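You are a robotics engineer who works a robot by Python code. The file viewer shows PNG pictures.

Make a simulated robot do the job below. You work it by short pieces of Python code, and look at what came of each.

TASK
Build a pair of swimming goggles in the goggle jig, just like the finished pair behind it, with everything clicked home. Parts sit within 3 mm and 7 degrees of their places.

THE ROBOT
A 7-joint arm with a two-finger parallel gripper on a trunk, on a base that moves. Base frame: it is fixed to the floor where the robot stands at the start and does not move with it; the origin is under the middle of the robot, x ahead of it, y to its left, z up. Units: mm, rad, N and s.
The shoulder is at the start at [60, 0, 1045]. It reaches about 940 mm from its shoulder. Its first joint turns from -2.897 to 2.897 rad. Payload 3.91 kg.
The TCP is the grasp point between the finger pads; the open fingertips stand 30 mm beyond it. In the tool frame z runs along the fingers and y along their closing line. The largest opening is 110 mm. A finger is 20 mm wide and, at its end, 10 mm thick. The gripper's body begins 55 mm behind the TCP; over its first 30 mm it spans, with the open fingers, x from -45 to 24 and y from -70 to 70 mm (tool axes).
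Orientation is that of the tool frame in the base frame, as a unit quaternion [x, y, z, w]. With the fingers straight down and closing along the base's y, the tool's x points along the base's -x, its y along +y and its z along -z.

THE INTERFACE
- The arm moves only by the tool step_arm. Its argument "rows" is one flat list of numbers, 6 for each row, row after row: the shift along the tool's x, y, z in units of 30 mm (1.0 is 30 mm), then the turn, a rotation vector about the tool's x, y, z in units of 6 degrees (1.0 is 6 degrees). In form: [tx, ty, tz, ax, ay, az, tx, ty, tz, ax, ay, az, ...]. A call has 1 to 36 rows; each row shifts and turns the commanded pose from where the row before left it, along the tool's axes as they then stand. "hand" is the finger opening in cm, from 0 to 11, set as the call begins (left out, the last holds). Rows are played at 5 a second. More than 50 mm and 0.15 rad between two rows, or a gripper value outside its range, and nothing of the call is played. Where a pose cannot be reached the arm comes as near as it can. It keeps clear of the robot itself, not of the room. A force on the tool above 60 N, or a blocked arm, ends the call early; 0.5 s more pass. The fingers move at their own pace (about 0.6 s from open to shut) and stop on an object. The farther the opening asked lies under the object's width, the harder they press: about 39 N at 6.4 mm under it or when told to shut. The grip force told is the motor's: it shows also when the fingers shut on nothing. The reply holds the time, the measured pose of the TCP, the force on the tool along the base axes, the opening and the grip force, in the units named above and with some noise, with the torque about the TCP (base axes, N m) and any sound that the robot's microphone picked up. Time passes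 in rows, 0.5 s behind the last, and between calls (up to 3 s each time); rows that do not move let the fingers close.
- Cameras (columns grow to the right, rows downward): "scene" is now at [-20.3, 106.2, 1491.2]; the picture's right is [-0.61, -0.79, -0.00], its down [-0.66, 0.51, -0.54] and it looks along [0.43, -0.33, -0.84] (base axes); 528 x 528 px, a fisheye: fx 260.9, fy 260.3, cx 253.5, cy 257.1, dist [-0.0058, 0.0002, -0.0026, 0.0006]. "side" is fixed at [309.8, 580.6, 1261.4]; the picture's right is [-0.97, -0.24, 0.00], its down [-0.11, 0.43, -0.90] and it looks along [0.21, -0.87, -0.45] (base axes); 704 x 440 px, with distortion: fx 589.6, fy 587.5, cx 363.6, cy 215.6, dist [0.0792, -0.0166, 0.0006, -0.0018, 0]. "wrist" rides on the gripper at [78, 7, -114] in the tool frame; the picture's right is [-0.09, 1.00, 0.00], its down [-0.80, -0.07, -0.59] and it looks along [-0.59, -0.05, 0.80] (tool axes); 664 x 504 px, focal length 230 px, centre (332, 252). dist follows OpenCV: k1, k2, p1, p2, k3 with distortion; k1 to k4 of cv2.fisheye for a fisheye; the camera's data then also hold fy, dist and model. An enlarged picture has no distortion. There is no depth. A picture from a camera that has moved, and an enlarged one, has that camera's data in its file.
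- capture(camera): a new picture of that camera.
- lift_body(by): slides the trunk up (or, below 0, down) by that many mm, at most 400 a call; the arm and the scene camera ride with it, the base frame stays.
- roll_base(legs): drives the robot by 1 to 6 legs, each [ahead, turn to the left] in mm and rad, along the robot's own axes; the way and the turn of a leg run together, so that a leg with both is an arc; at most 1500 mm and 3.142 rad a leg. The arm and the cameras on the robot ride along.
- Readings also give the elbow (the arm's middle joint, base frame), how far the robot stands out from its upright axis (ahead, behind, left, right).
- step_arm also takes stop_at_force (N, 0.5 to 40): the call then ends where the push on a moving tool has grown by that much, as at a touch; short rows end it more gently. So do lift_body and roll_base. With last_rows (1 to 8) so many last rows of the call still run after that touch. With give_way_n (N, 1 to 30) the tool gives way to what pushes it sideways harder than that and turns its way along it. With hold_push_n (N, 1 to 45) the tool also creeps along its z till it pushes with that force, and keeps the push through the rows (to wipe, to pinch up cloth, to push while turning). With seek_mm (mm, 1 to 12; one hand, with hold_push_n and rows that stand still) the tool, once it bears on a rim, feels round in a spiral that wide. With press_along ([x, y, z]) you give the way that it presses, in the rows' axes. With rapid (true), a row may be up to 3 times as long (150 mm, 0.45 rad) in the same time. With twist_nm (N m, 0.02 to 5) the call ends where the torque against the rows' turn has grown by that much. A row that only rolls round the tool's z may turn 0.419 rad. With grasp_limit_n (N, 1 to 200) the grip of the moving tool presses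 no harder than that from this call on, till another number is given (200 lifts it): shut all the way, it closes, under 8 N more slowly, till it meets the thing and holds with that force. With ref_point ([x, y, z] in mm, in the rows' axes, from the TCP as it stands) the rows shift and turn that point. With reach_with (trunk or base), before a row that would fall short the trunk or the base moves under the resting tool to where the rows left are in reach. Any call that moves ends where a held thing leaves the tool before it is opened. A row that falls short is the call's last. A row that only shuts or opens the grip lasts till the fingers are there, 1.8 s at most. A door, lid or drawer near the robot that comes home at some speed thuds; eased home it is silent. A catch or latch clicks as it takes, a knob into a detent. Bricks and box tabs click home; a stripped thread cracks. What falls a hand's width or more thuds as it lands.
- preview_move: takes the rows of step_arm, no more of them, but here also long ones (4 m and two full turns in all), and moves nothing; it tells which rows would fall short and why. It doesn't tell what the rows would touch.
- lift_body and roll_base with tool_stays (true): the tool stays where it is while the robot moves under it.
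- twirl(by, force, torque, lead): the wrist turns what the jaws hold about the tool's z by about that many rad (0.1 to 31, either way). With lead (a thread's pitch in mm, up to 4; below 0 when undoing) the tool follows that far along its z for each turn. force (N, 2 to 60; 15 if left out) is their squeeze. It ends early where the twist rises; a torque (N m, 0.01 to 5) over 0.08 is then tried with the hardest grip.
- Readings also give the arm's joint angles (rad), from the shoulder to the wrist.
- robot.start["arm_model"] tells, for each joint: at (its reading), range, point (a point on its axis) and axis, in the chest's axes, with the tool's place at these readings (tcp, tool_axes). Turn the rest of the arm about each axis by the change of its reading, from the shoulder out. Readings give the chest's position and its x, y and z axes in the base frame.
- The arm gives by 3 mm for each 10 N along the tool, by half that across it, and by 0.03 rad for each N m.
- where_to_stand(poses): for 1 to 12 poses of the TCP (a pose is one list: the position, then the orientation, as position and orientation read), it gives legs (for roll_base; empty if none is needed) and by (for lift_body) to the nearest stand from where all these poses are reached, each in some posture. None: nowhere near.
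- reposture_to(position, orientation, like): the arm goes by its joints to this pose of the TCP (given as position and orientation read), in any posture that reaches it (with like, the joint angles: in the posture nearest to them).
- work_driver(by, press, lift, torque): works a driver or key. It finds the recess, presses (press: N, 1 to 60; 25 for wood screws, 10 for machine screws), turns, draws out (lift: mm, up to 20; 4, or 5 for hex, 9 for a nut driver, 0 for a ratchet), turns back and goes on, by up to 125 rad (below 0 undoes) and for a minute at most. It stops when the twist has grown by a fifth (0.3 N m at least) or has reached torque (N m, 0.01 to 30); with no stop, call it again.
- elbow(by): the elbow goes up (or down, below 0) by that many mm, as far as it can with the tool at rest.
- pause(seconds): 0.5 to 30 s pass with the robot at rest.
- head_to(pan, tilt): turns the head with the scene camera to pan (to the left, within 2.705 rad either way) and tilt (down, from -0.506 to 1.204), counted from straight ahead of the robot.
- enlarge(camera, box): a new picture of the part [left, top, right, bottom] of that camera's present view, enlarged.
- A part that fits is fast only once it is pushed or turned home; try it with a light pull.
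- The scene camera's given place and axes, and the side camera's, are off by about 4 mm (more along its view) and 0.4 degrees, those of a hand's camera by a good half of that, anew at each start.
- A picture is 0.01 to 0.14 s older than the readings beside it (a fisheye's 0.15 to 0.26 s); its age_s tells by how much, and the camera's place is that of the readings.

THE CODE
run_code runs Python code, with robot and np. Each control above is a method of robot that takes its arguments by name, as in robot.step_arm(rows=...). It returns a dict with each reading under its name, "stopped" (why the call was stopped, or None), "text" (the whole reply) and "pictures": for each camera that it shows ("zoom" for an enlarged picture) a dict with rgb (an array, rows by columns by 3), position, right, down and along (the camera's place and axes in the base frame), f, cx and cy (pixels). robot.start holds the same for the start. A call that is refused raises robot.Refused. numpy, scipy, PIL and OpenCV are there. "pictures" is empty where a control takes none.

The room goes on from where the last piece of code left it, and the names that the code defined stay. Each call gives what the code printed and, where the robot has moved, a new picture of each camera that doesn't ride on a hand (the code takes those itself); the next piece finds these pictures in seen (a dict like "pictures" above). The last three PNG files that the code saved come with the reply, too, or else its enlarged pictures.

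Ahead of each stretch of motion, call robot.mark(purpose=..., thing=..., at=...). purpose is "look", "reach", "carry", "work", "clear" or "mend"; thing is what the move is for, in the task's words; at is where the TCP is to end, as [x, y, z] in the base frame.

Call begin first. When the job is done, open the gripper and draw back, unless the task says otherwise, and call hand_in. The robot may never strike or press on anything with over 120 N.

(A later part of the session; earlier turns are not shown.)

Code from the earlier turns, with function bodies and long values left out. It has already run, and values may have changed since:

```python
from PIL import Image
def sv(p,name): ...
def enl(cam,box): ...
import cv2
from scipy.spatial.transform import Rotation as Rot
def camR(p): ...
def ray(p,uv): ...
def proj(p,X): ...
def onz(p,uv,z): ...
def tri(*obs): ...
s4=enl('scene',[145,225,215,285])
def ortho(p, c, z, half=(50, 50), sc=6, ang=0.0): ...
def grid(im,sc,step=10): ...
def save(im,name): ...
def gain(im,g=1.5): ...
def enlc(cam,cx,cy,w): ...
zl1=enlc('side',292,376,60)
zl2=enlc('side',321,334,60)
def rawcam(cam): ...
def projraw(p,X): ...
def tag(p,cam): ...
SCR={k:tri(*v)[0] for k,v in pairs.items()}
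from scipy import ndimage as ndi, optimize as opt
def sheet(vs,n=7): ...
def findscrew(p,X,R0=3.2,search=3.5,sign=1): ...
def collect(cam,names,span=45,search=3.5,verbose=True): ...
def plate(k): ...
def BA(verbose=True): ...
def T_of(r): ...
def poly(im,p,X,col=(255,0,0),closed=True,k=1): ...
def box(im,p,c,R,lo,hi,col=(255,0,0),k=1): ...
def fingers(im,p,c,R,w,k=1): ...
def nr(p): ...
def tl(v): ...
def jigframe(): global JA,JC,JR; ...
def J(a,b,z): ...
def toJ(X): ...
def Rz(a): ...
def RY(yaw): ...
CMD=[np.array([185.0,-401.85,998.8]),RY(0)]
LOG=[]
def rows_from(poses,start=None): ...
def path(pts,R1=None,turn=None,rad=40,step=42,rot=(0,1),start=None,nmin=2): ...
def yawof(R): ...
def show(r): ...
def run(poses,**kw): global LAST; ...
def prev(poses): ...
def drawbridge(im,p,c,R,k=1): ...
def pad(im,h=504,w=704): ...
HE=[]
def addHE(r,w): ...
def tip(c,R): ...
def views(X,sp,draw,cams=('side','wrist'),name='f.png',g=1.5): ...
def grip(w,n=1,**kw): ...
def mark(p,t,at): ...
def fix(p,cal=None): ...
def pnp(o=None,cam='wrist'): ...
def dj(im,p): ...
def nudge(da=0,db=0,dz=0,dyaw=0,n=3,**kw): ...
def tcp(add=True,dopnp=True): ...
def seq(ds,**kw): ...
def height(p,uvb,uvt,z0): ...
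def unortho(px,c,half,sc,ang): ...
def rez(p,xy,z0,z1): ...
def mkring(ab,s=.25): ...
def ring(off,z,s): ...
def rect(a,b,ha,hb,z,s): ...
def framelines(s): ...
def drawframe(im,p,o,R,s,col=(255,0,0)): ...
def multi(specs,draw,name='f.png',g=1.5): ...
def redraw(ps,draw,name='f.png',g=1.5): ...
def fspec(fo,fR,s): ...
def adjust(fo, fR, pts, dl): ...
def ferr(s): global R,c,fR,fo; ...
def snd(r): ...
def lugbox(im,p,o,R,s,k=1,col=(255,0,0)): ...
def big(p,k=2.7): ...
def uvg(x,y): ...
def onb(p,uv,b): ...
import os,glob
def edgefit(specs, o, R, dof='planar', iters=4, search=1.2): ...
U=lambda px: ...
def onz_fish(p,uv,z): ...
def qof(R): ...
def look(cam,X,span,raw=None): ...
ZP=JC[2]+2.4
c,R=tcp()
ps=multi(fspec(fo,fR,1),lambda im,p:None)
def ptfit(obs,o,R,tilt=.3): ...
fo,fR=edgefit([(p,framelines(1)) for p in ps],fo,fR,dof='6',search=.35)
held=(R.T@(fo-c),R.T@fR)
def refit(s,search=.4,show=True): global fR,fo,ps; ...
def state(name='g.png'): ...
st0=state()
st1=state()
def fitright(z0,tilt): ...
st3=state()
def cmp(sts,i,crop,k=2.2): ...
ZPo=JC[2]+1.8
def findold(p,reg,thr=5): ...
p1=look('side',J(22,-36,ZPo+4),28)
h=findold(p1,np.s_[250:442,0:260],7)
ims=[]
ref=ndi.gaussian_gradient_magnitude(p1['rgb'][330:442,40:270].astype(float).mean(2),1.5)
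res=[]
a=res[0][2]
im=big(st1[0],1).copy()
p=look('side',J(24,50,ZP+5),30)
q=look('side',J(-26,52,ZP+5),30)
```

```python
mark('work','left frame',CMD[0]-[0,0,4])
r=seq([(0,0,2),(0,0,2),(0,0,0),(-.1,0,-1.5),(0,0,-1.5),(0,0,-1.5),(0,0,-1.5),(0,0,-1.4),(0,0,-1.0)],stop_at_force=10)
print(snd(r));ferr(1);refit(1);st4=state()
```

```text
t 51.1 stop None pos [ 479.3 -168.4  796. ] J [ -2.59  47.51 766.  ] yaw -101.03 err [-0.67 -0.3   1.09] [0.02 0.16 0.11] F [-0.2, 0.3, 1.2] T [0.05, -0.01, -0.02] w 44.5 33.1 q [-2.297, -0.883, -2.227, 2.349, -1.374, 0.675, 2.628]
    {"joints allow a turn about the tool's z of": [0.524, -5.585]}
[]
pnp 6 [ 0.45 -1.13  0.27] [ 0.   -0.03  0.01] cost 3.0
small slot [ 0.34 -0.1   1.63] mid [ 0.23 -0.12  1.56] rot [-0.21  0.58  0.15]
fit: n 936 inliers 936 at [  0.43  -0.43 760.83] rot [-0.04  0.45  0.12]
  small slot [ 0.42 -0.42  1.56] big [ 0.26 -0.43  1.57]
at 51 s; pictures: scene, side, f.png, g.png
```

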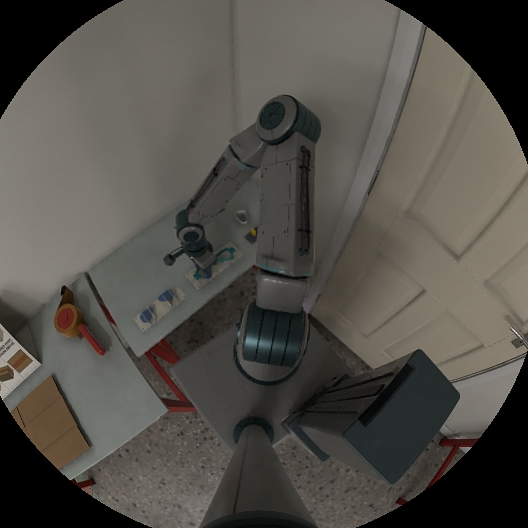

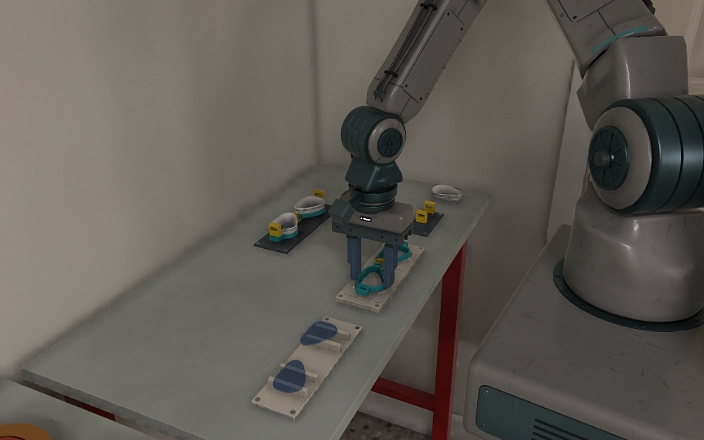

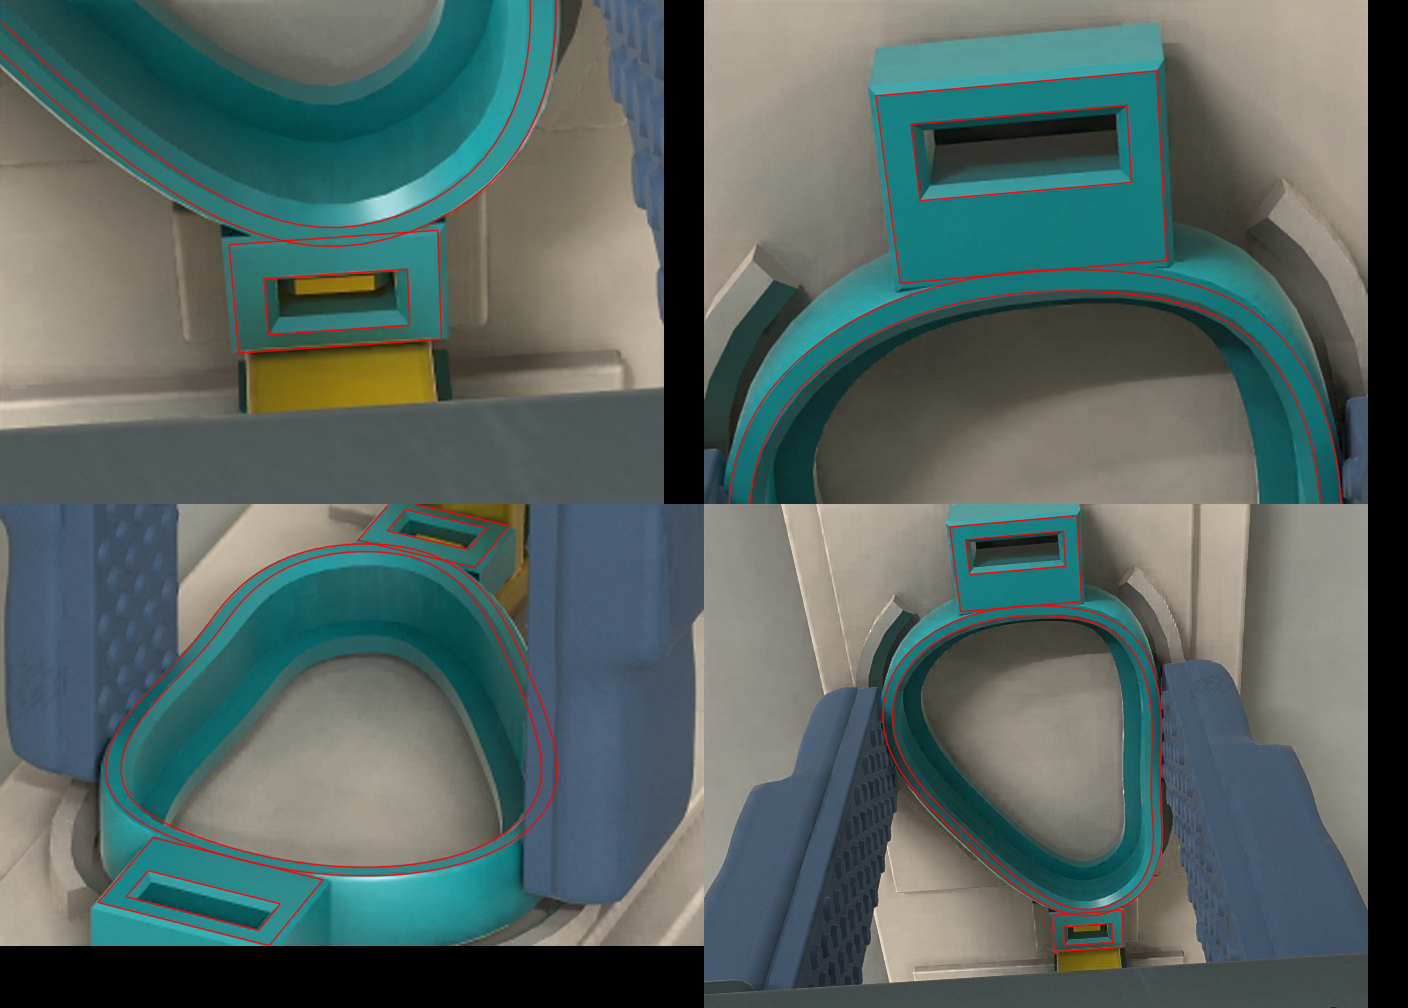

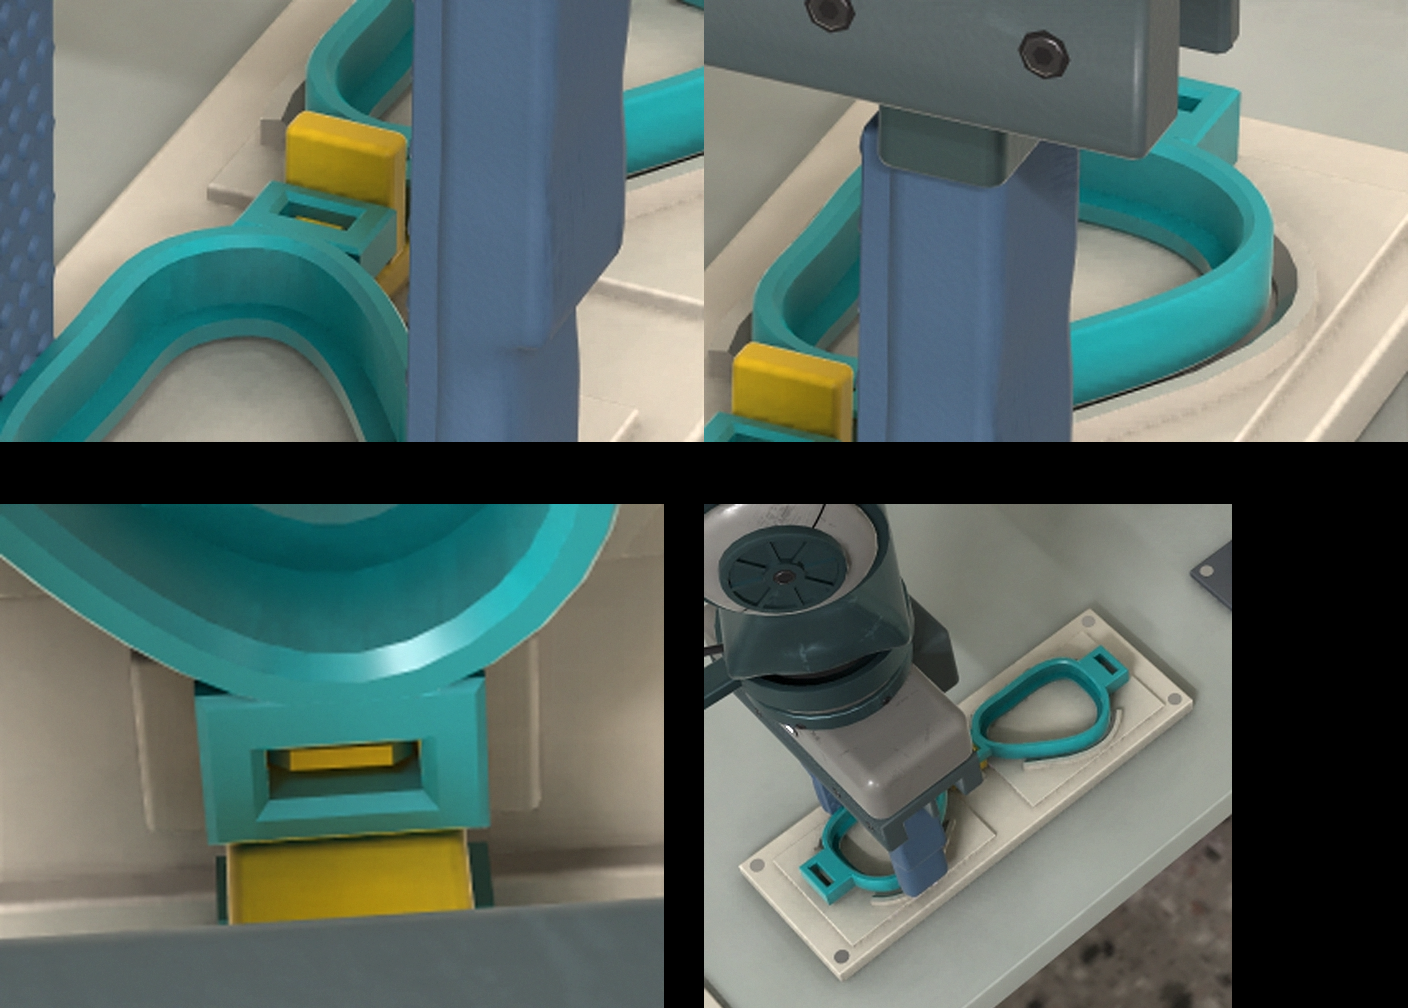

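```python
r=robot.pause(seconds=0.6);LAST=r;print(r['text'])
save(cmp([st3,st4,st0],0,(230,40,430,340),2.4),'f.png')
```

```text
time: 51.7
position: [479.3, -168.4, 796.1]
orientation: [0.772, 0.636, -0.001, -0.001]
contact_force: [-0.6, -0.5, -0.4]
mean force: [-0.12, 0.14, 0.09]
torque: [-0.01, -0.03, 0.0]
width: 44.5
finger_force: 32.1
joint angles: [-2.297, -0.883, -2.227, 2.349, -1.374, 0.675, 2.628]
elbow: [308.2, -312.3, 1271.9]
trunk travel left (down, up): [-491.0, 119.0]
robot x, y, heading: [99.0, -27.0, -0.299]
stands out: [467.0, 253.0, 258.0, 289.0]
chest position: [94.7, -29.8, 1045.4]
chest axes: [[0.9559, -0.2936, -0.0001], [0.2936, 0.9559, 0.0], [0.0001, 0.0, 1.0]]
head pan, tilt: [-0.66, 0.995]
at 52 s; pictures: scene, side, f.png
```

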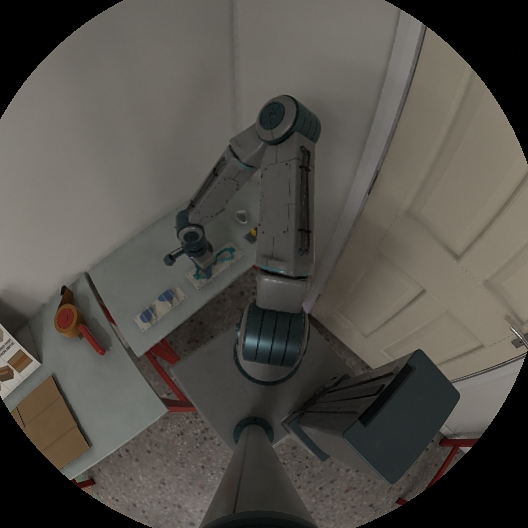

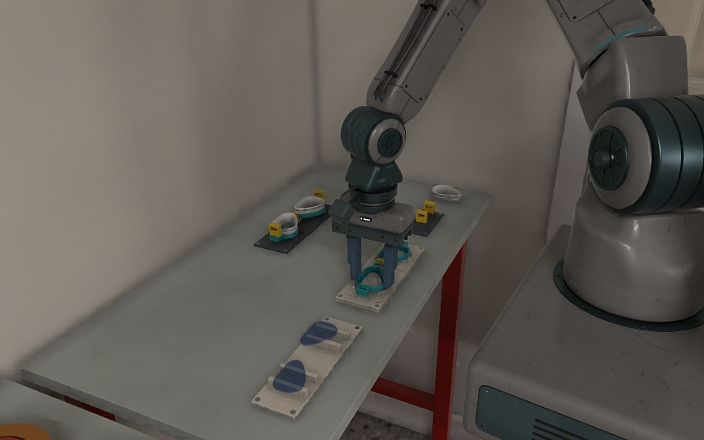

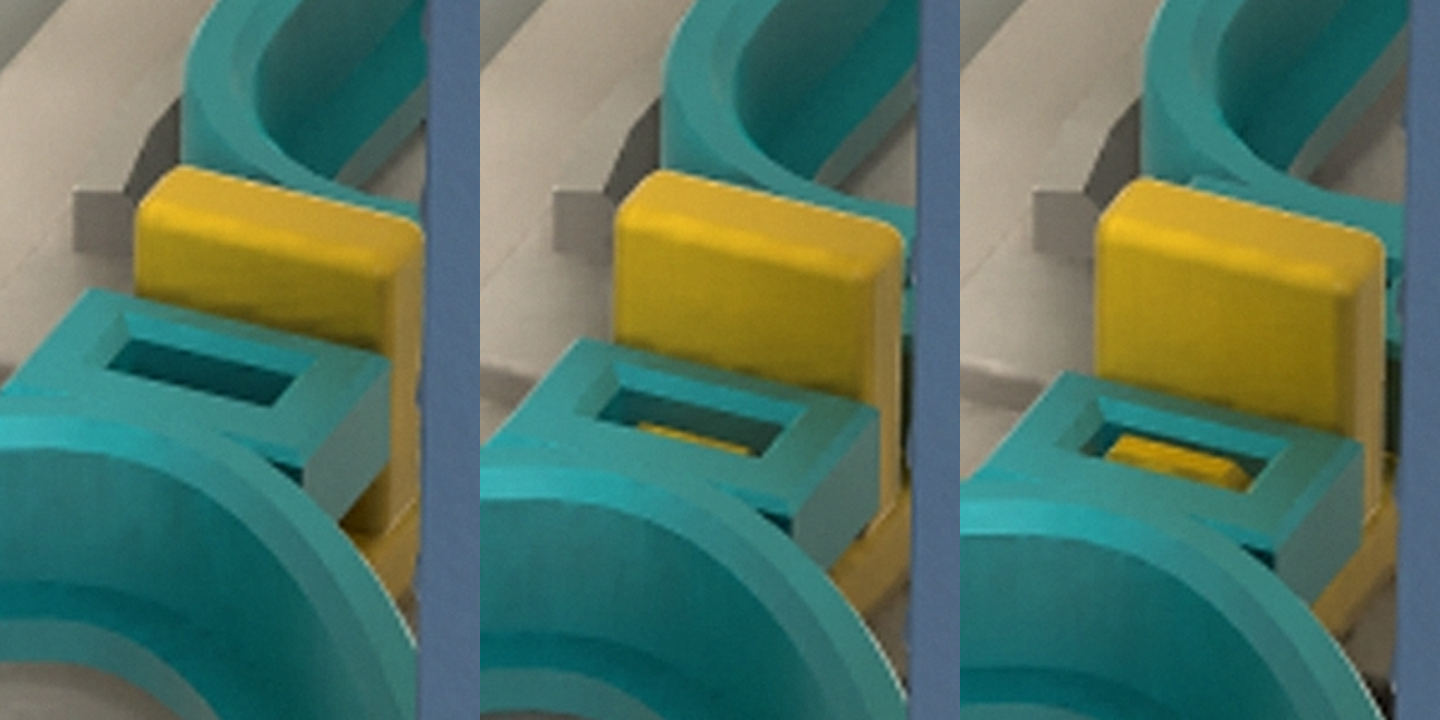

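```python
c,R=tcp();off=c-CMD[0];print(off)
tg=J(6.9,-0.3,ZP+39)
mark('work','both frames on the nose bridge',tg)
c_=CMD[0].copy();Rc_=CMD[1].copy()
r=run([(c_,Rc_),(c_+[0,0,6],Rc_),(c_+[0,0,13],Rc_),(c_+JR@[0,-2,18],Rc_)],hand=5.4,grasp_limit_n=200)
r=run(path([tg+[0,0,12]-off],RY(JA)),hand=1.3)
c,R=tcp();print(toJ(tip(c,R)))
def both(show=True,init=None):
    global FP,ps
    ps=[look('wrist',J(0,45,ZP+6),95),look('wrist',J(0,-45,ZP+6),95),look('side',J(0,45,ZP+6),75),look('side',J(0,-45,ZP+6),75)]
    for i,s in enumerate((1,-1)):
        o,R_=FP[s] if init is None else (J(.4,-.3,ZP+init),JR@Rot.from_euler('x',-s*init*.7,degrees=True).as_matrix())
        FP[s]=edgefit([(p,framelines(s)) for p in (ps[i],ps[i+2]) if p is not None],o,R_,dof='6',search=.6)
    ps=[p for p in ps if p is not None]
    if show: redraw(ps,lambda im,p:[drawframe(im,p,*FP[s],s) for s in(1,-1)])
FP={}
both(init=1.0)
pb1=multi([('wrist',J(2,0,ZP+4),36),('side',J(6,0,ZP+6),30)],lambda im,p:None,name='g.png',g=1.8)
```

```text
[ 0.66  0.24 -0.05]
t 53.1 stop None pos [ 481.1 -169.7  812.8] J [ -0.57  46.58 782.8 ] yaw -101.03 err [ 1.51  0.36 -0.11] [0.02 0.16 0.11] F [0.0, 0.1, 0.4] T [-0.05, -0.01, -0.01] w 54.3 0.0 q [-2.257, -0.846, -2.176, 2.354, -1.302, 0.695, 2.573]
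    {"joints allow a turn about the tool's z of": [0.698, -5.585]}
t 56.0 stop None pos [ 478.6 -216.1  811. ] J [  5.94   0.57 781.  ] yaw -11.36 err [-0.11  1.27  0.74] [ 0.11 -0.01 -0.22] F [0.1, -0.8, 0.6] T [0.0, -0.01, 0.02] w 13.0 0.0 q [-2.058, -1.002, -2.047, 2.297, -1.375, 0.867, 0.899]
    {"joints allow a turn about the tool's z of": [2.269, -3.84]}
pnp 9 [ 0.11 -0.34  1.09] [ 0.03  0.32 -0.31] cost 9.2
[  6.26   0.1  779.72]
fit: n 592 inliers 490 at [  0.94   0.06 759.59] rot [ 0.04 -0.74  0.16]
fit: n 441 inliers 380 at [  0.71  -0.05 759.98] rot [ 0.49  1.34 -0.74]
at 56 s; pictures: scene, side, f.png, g.png
```

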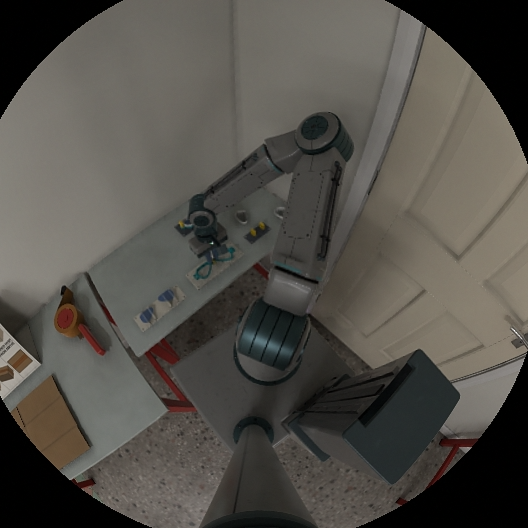

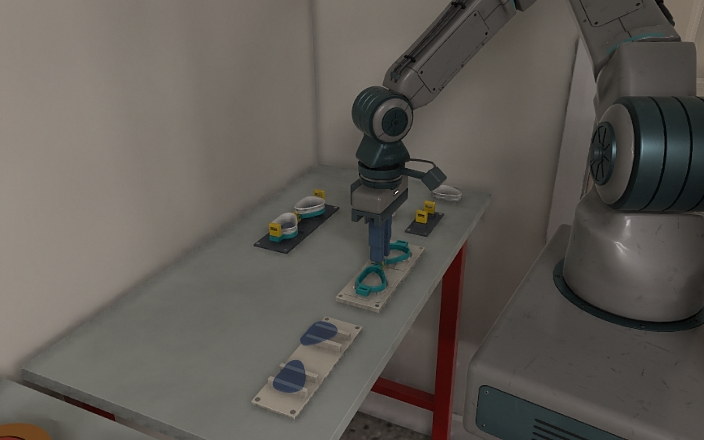

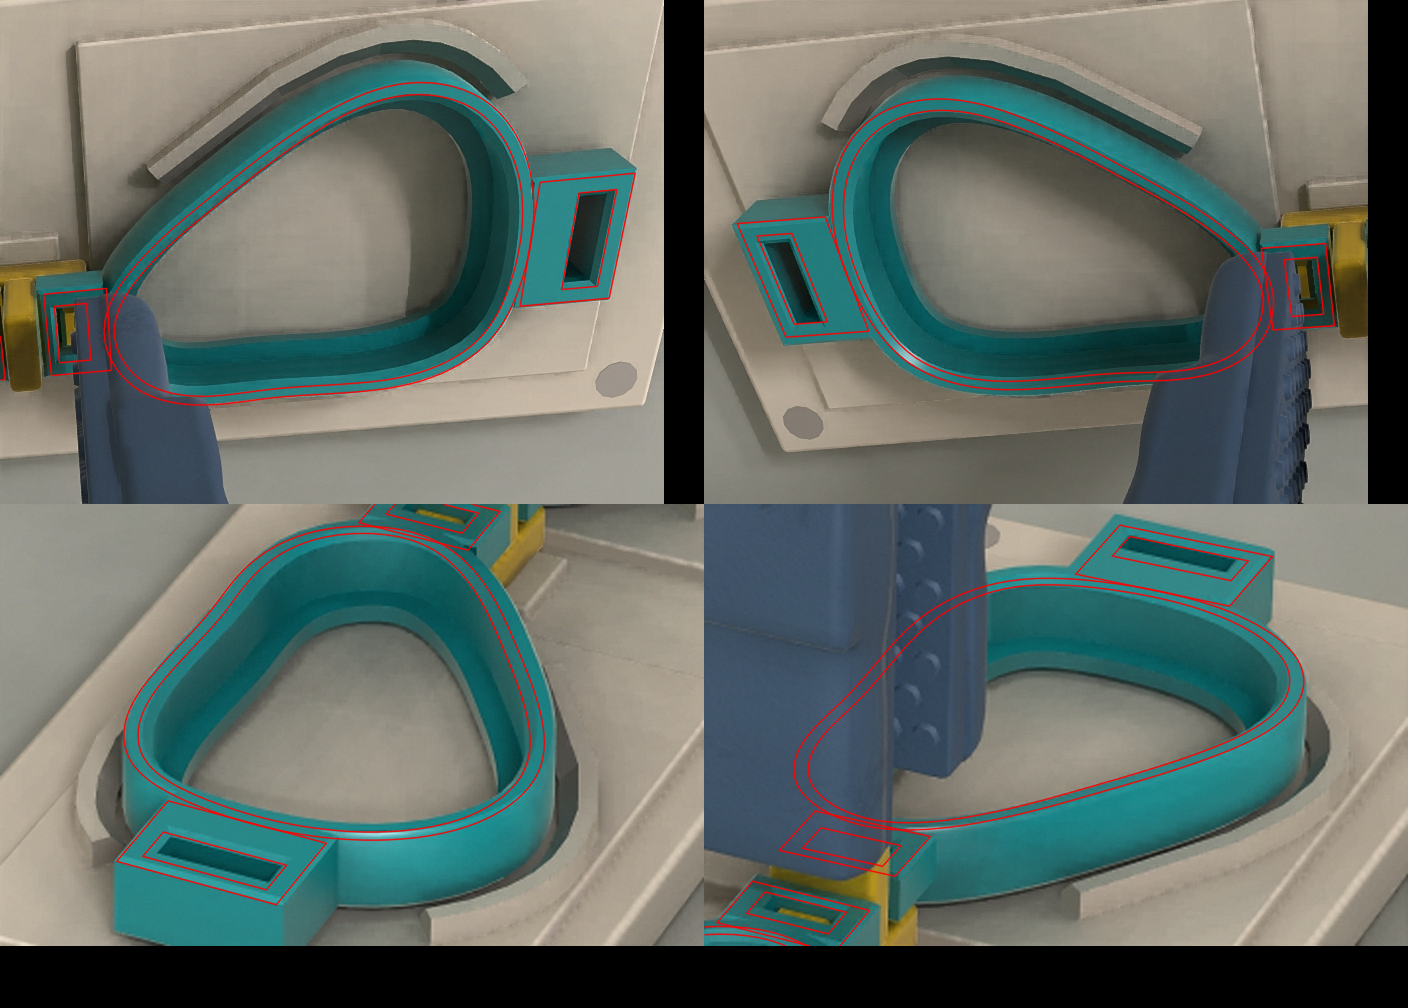

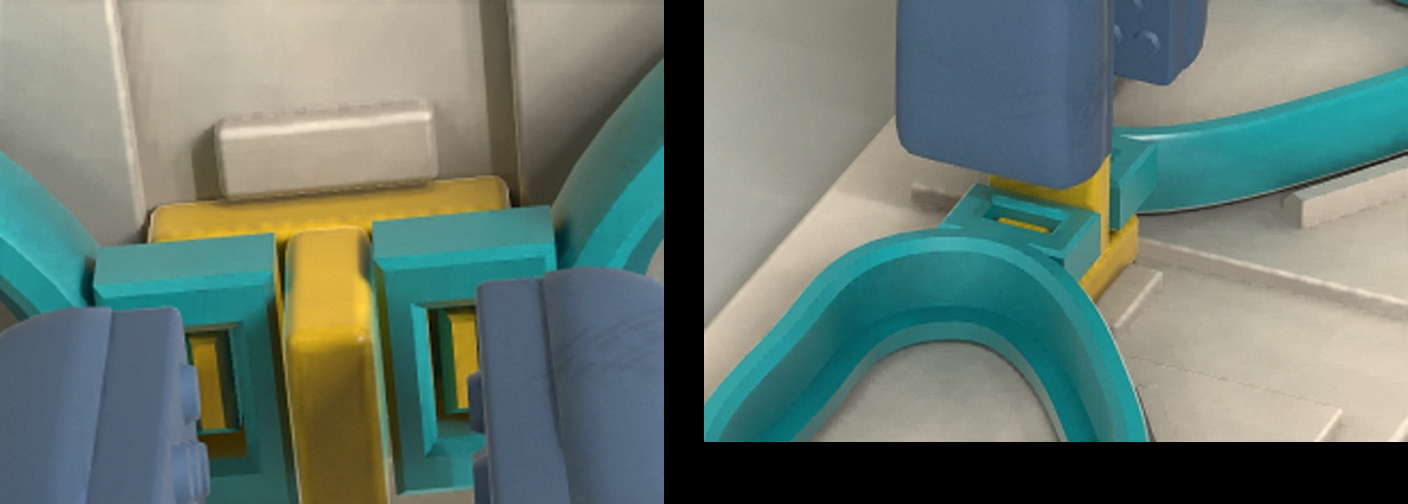

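```python
r=seq([(.5,-.1,-3.5),(0,0,-3.5),(0,0,-2.2),(0,0,-1.5),(0,0,-1.2),(0,0,-1.2),(0,0,0),(0,0,0)])
print(snd(r));c,R=tcp();print(toJ(tip(c,R))-[0,0,ZP+9])
both(init=.3)
pb2=multi([('wrist',J(2,0,ZP+4),36),('side',J(6,0,ZP+6),30)],lambda im,p:None,name='g.png',g=1.8)
```

```text
t 57.7 stop None pos [ 478.8 -216.9  799.6] J [  6.29  -0.18 769.6 ] yaw -11.36 err [-0.38  0.67  2.44] [ 0.11 -0.01 -0.22] F [-0.7, 0.1, 5.4] T [0.0, 0.01, 0.02] w 13.0 0.1 q [-2.073, -1.023, -2.075, 2.293, -1.41, 0.857, 0.922]
    {'mean force': [-0.85, -0.56, 6.21], "joints allow a turn about the tool's z of": [2.269, -3.84]}
['mean force: [-0.85, -0.56, 6.21]']
pnp 9 [ 0.39 -1.61  1.36] [0.02 0.01 0.08] cost 5.8
[ 6.2  -0.51  0.34]
fit: n 498 inliers 445 at [ -0.98  -0.49 760.15] rot [-0.34 -1.03 -1.58]
fit: n 438 inliers 381 at [ -0.72   0.24 760.63] rot [ 0.59 -0.56  1.25]
at 58 s; pictures: scene, side, f.png, g.png
```

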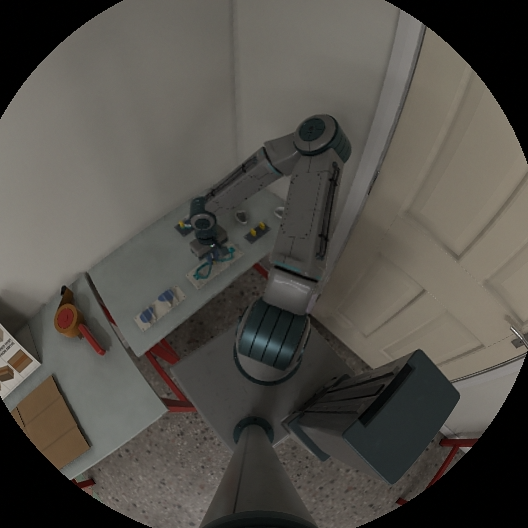

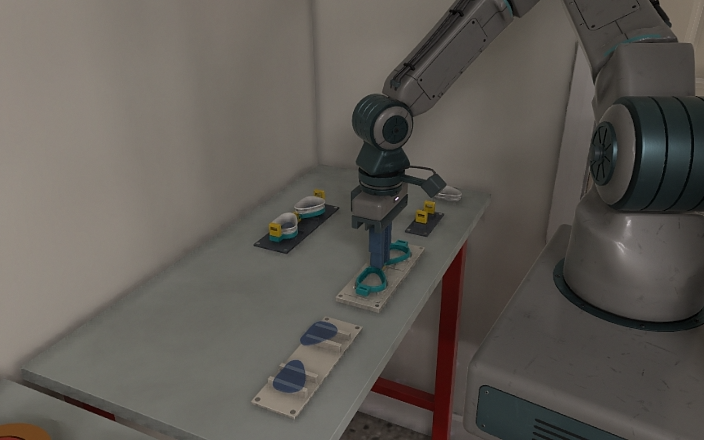

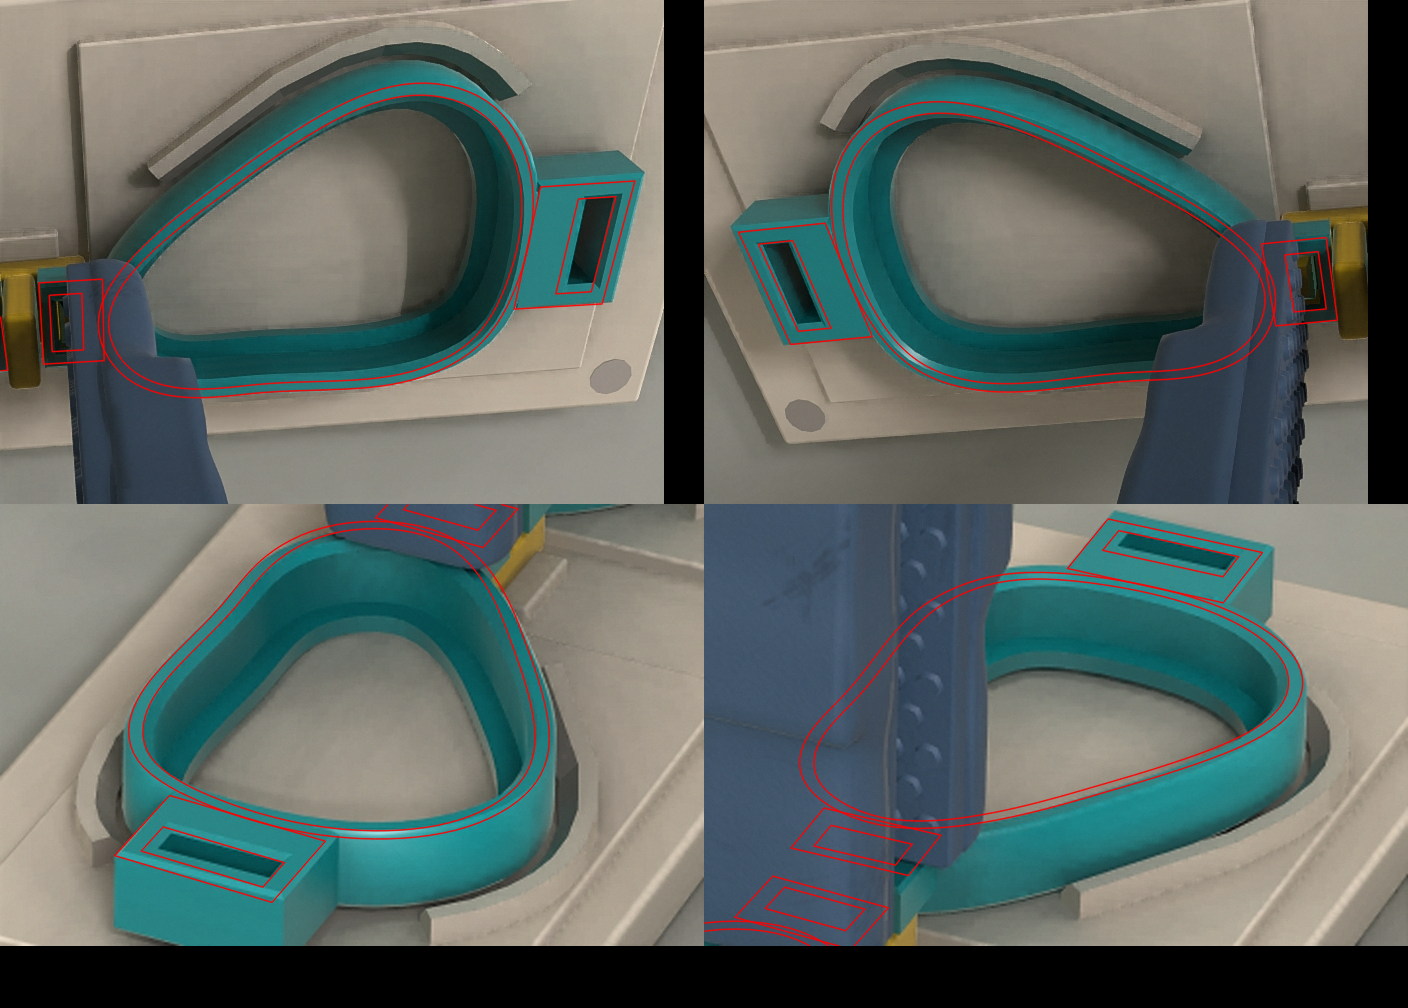

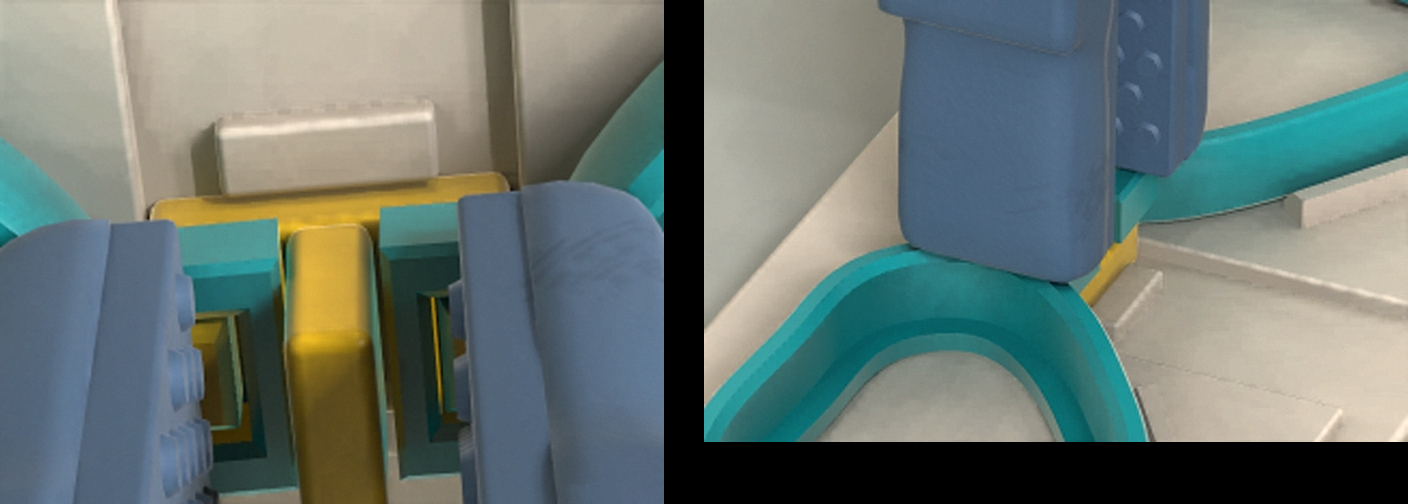

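```python
ps6=ps
r=seq([(0,0,-2.15)]*6+[(0,0,0)]*3)
print(snd(r));c,R=tcp();print(toJ(tip(c,R))-[0,0,ZP+9])
ps=[look('wrist',J(0,45,ZP+6),95),look('wrist',J(0,-45,ZP+6),95),look('side',J(0,45,ZP+6),75),look('side',J(0,-45,ZP+6),75)];ps45=ps
def nominal(im,p):
    for s in(1,-1): drawframe(im,p,J(.2,0,ZP),JR,s)
redraw(ps,nominal)
pb3=multi([('wrist',J(2,0,ZP+4),36),('side',J(6,0,ZP+6),30)],lambda im,p:None,name='g.png',g=1.8)
```

```text
t 59.6 stop None pos [ 478.9 -216.6  799.4] J [  6.33   0.14 769.4 ] yaw -11.25 err [-0.28  0.97 15.14] [-0.35 -0.08 -0.11] F [-5.4, -3.6, 44.1] T [0.03, 0.17, 0.0] w 12.9 0.0 q [-2.08, -1.025, -2.079, 2.292, -1.421, 0.859, 0.929]
    {'mean force': [-5.51, -3.65, 43.79], "joints allow a turn about the tool's z of": [2.269, -3.84]}
['mean force: [-5.51, -3.65, 43.79]']
pnp 9 [ 0.22 -1.47 -0.19] [0.   0.14 0.01] cost 4.3
[ 6.31 -0.32  0.12]
at 60 s; pictures: scene, side, f.png, g.png
```

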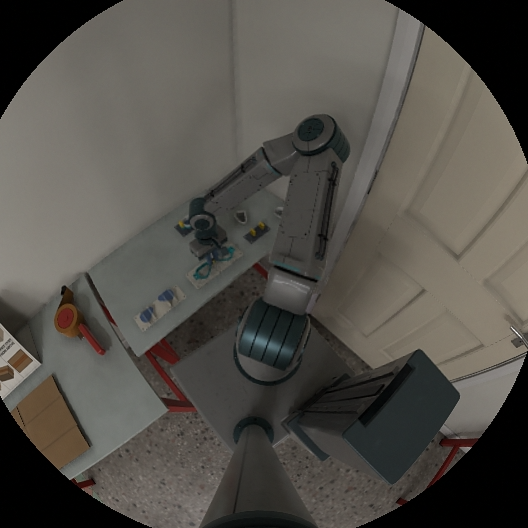

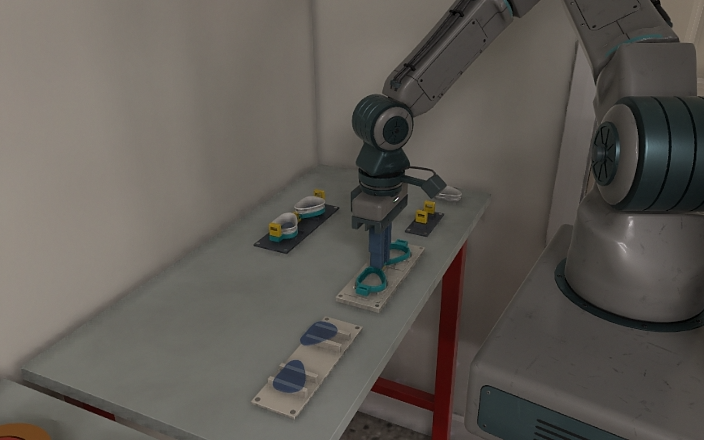

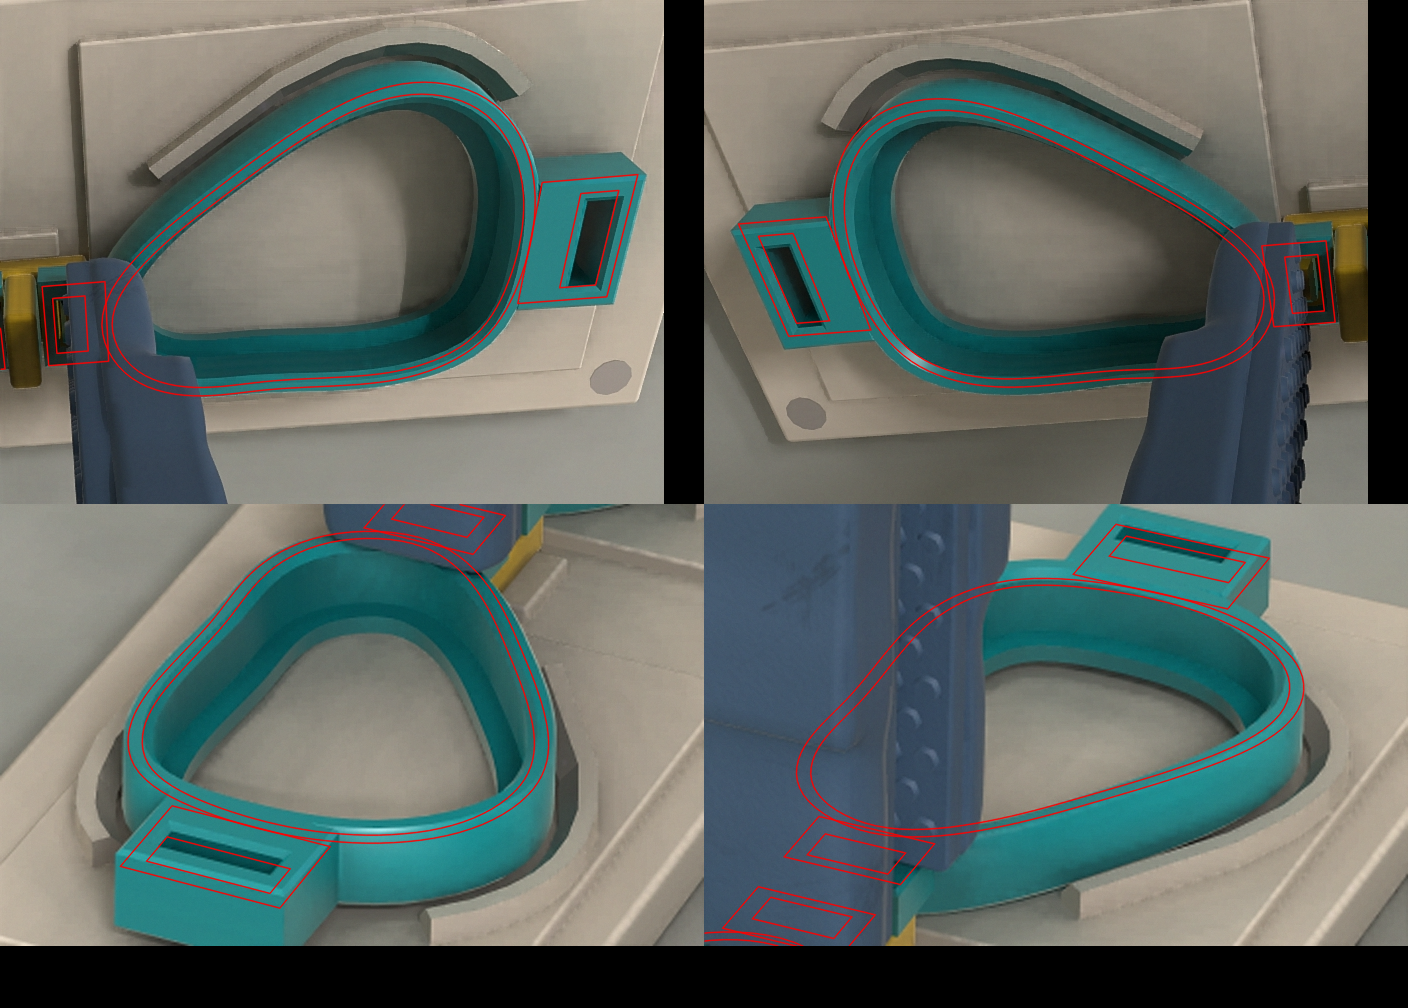

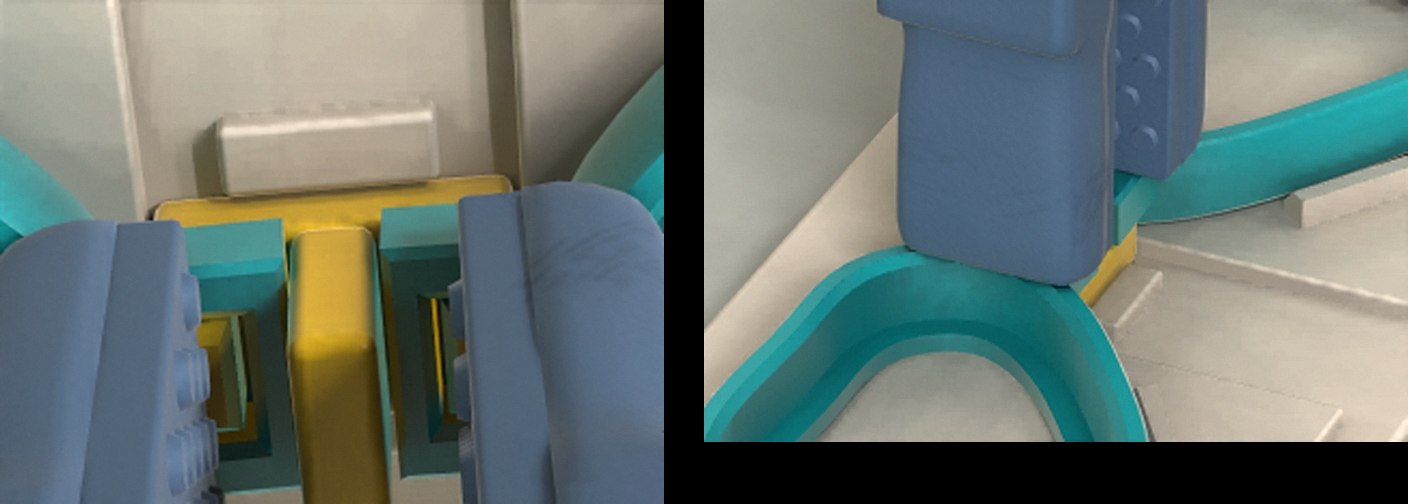

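```python
ZL=SCR['lFL'][2]-.1
q1,q2=fix(zl1),fix(zl2)
print('rail',height(q1,(629,314),(632,238),ZL),height(q2,(1274-704,438),(1277-704,365),ZL))
pw=look('wrist',J(20,190,ZL+10),90)
ims=[grid(gain(ortho(p,J(15,b,0),ZL+11,(35,27),10,JA),1.5),10,5) for p,b in((q1,280),(q2,190),(fix(s4),280),(pw,190))]
save(sheet(ims,2),'g.png')
```

```text
rail (array([499.8 ,  54.52, 752.64]), np.float64(10.184900091484506)) (array([487.37,  -8.34, 752.64]), np.float64(10.240217714367962))
at 60 s; pictures: g.png
```

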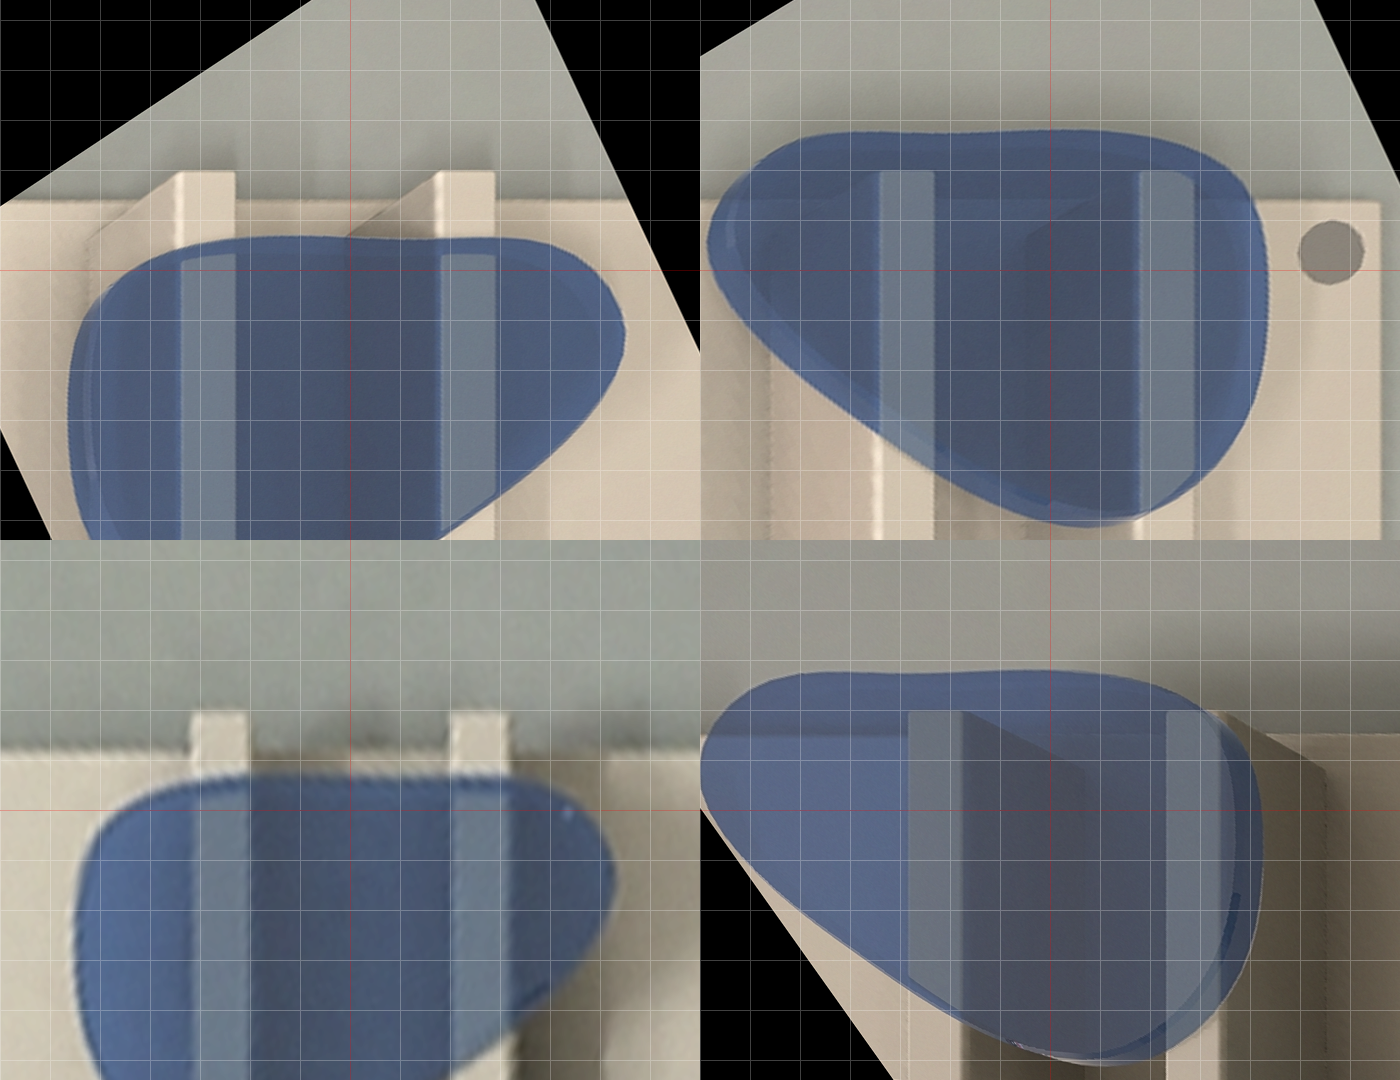

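```python
def bluemap(p):
    a=p['rgb'].astype(float);return (a[...,2]-a[...,1])/(a.sum(2)/3+10)
def contour(m,thr,k=3):
    M=(cv2.resize(ndi.gaussian_filter(m,.7),None,fx=k,fy=k,interpolation=cv2.INTER_LINEAR)>thr).astype(np.uint8)
    cs,_=cv2.findContours(M,cv2.RETR_EXTERNAL,cv2.CHAIN_APPROX_NONE);C=max(cs,key=cv2.contourArea)[:,0].astype(float)
    C=(C+.5)/k-.5;C=C[(C>2).all(1)&(C[:,0]<m.shape[1]-3)&(C[:,1]<m.shape[0]-3)]
    return C[::max(1,len(C)//200)]
TH=np.linspace(0,2*np.pi,360,endpoint=False);NN=np.c_[np.cos(TH),np.sin(TH)]
def sdist(p,X,C):
    h=(proj(p,X)@NN.T).max(0);k=p['f']/np.mean((X-p['position'])@p['along'])
    return (C@NN.T-h).max(1)/k
def hull(im,p,X,col=(255,0,0)):
    uv=proj(p,X).astype(np.float32);H=cv2.convexHull(uv)[:,0];cv2.polylines(im,[np.round(H*16).astype(np.int32)],True,col,1,cv2.LINE_AA,4)
def lenspts(s,off,z0,z1): return np.vstack([ring(off,z0,s),ring(off,z1,s)])
pw=look('wrist',J(15,198,ZL+10),110)
def crop_mask(p,X,r):
    m=bluemap(p);uv=proj(p,X);k=p['f']/((X-p['position'])@p['along']);yy,xx=np.mgrid[:m.shape[0],:m.shape[1]];m[np.hypot(xx-uv[0],yy-uv[1])>r*k]=-.1;return m
LD={1:[(q1,contour(bluemap(q1),.12)),(fix(s4),contour(crop_mask(fix(s4),J(0,280,ZL+10),40),.12))],-1:[(q2,contour(bluemap(q2),.12)),(pw,contour(crop_mask(pw,J(12,196,ZL+10),48),.12)),(fix(s4),contour(crop_mask(fix(s4),J(12,196,ZL+10),40),.12))]}
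def f(x):
    r=[]
    for i,s in enumerate((1,-1)):
        X=lenspts(s,x[6],x[7],x[8])@(JR@Rz(x[3*i+2])).T+J(x[3*i],x[3*i+1],ZL+10)
        r+=[sdist(p,X,C)*(.5 if p['cam']=='scene' else 1) for p,C in LD[s]]
    return np.concatenate(r)
s_=opt.least_squares(f,[0,239,0,10,237,0,-1.4,0,2.2],loss='cauchy',f_scale=.1);print(s_.x,np.degrees(s_.x[[2,5]]),np.median(abs(s_.fun)))
LX=s_.x;LP={s:(J(LX[3*i],LX[3*i+1],ZL+10),JR@Rz(LX[3*i+2])) for i,s in enumerate((1,-1))}
def drawlens(im,p,o,R_,s,col=(255,0,0)): hull(im,p,lenspts(s,*LX[6:9])@R_.T+o,col)
redraw([q1,q2,pw,look('wrist',J(0,175,ZL+11),35)],lambda im,p:[drawlens(im,p,*LP[s],s) for s in(1,-1)])
P_=ring(LX[6],0,1);print('a',P_[P_[:,0].argmin()],P_[P_[:,0].argmax()],'b',P_[P_[:,1].argmin()],P_[P_[:,1].argmax()])
for d in range(-30,31,5):
    n=np.array([np.sin(np.radians(d)),np.cos(np.radians(d))]);t=np.array([n[1],-n[0]]);h=P_[:,:2]@n
    print(d,round(np.ptp(h),2),round(P_[h.argmin(),:2]@t,1),round(P_[h.argmax(),:2]@t,1))
```

```text
[ -0.35 239.1   -0.02  10.42 238.02   0.01  -1.89   0.08   2.27] [-0.88  0.69] 0.2325407919435865
a [-20.82  52.57   0.  ] [17.1  29.06  0.  ] b [ 7.06 14.95  0.  ] [-1.58 68.14  0.  ]
-30 54.81 17.7 21.0
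-25 54.98 16.9 17.9
-20 54.97 14.8 13.4
-15 54.77 12.7 10.0
-10 54.38 11.6 5.3
-5 53.87 9.3 1.9
0 53.19 7.1 -1.6
5 52.41 5.7 -3.7
10 51.56 3.4 -7.0
15 50.58 1.0 -10.4
20 49.46 -0.5 -14.9
25 48.16 -2.9 -19.4
30 46.67 -5.4 -23.8
at 60 s; pictures: f.png
```

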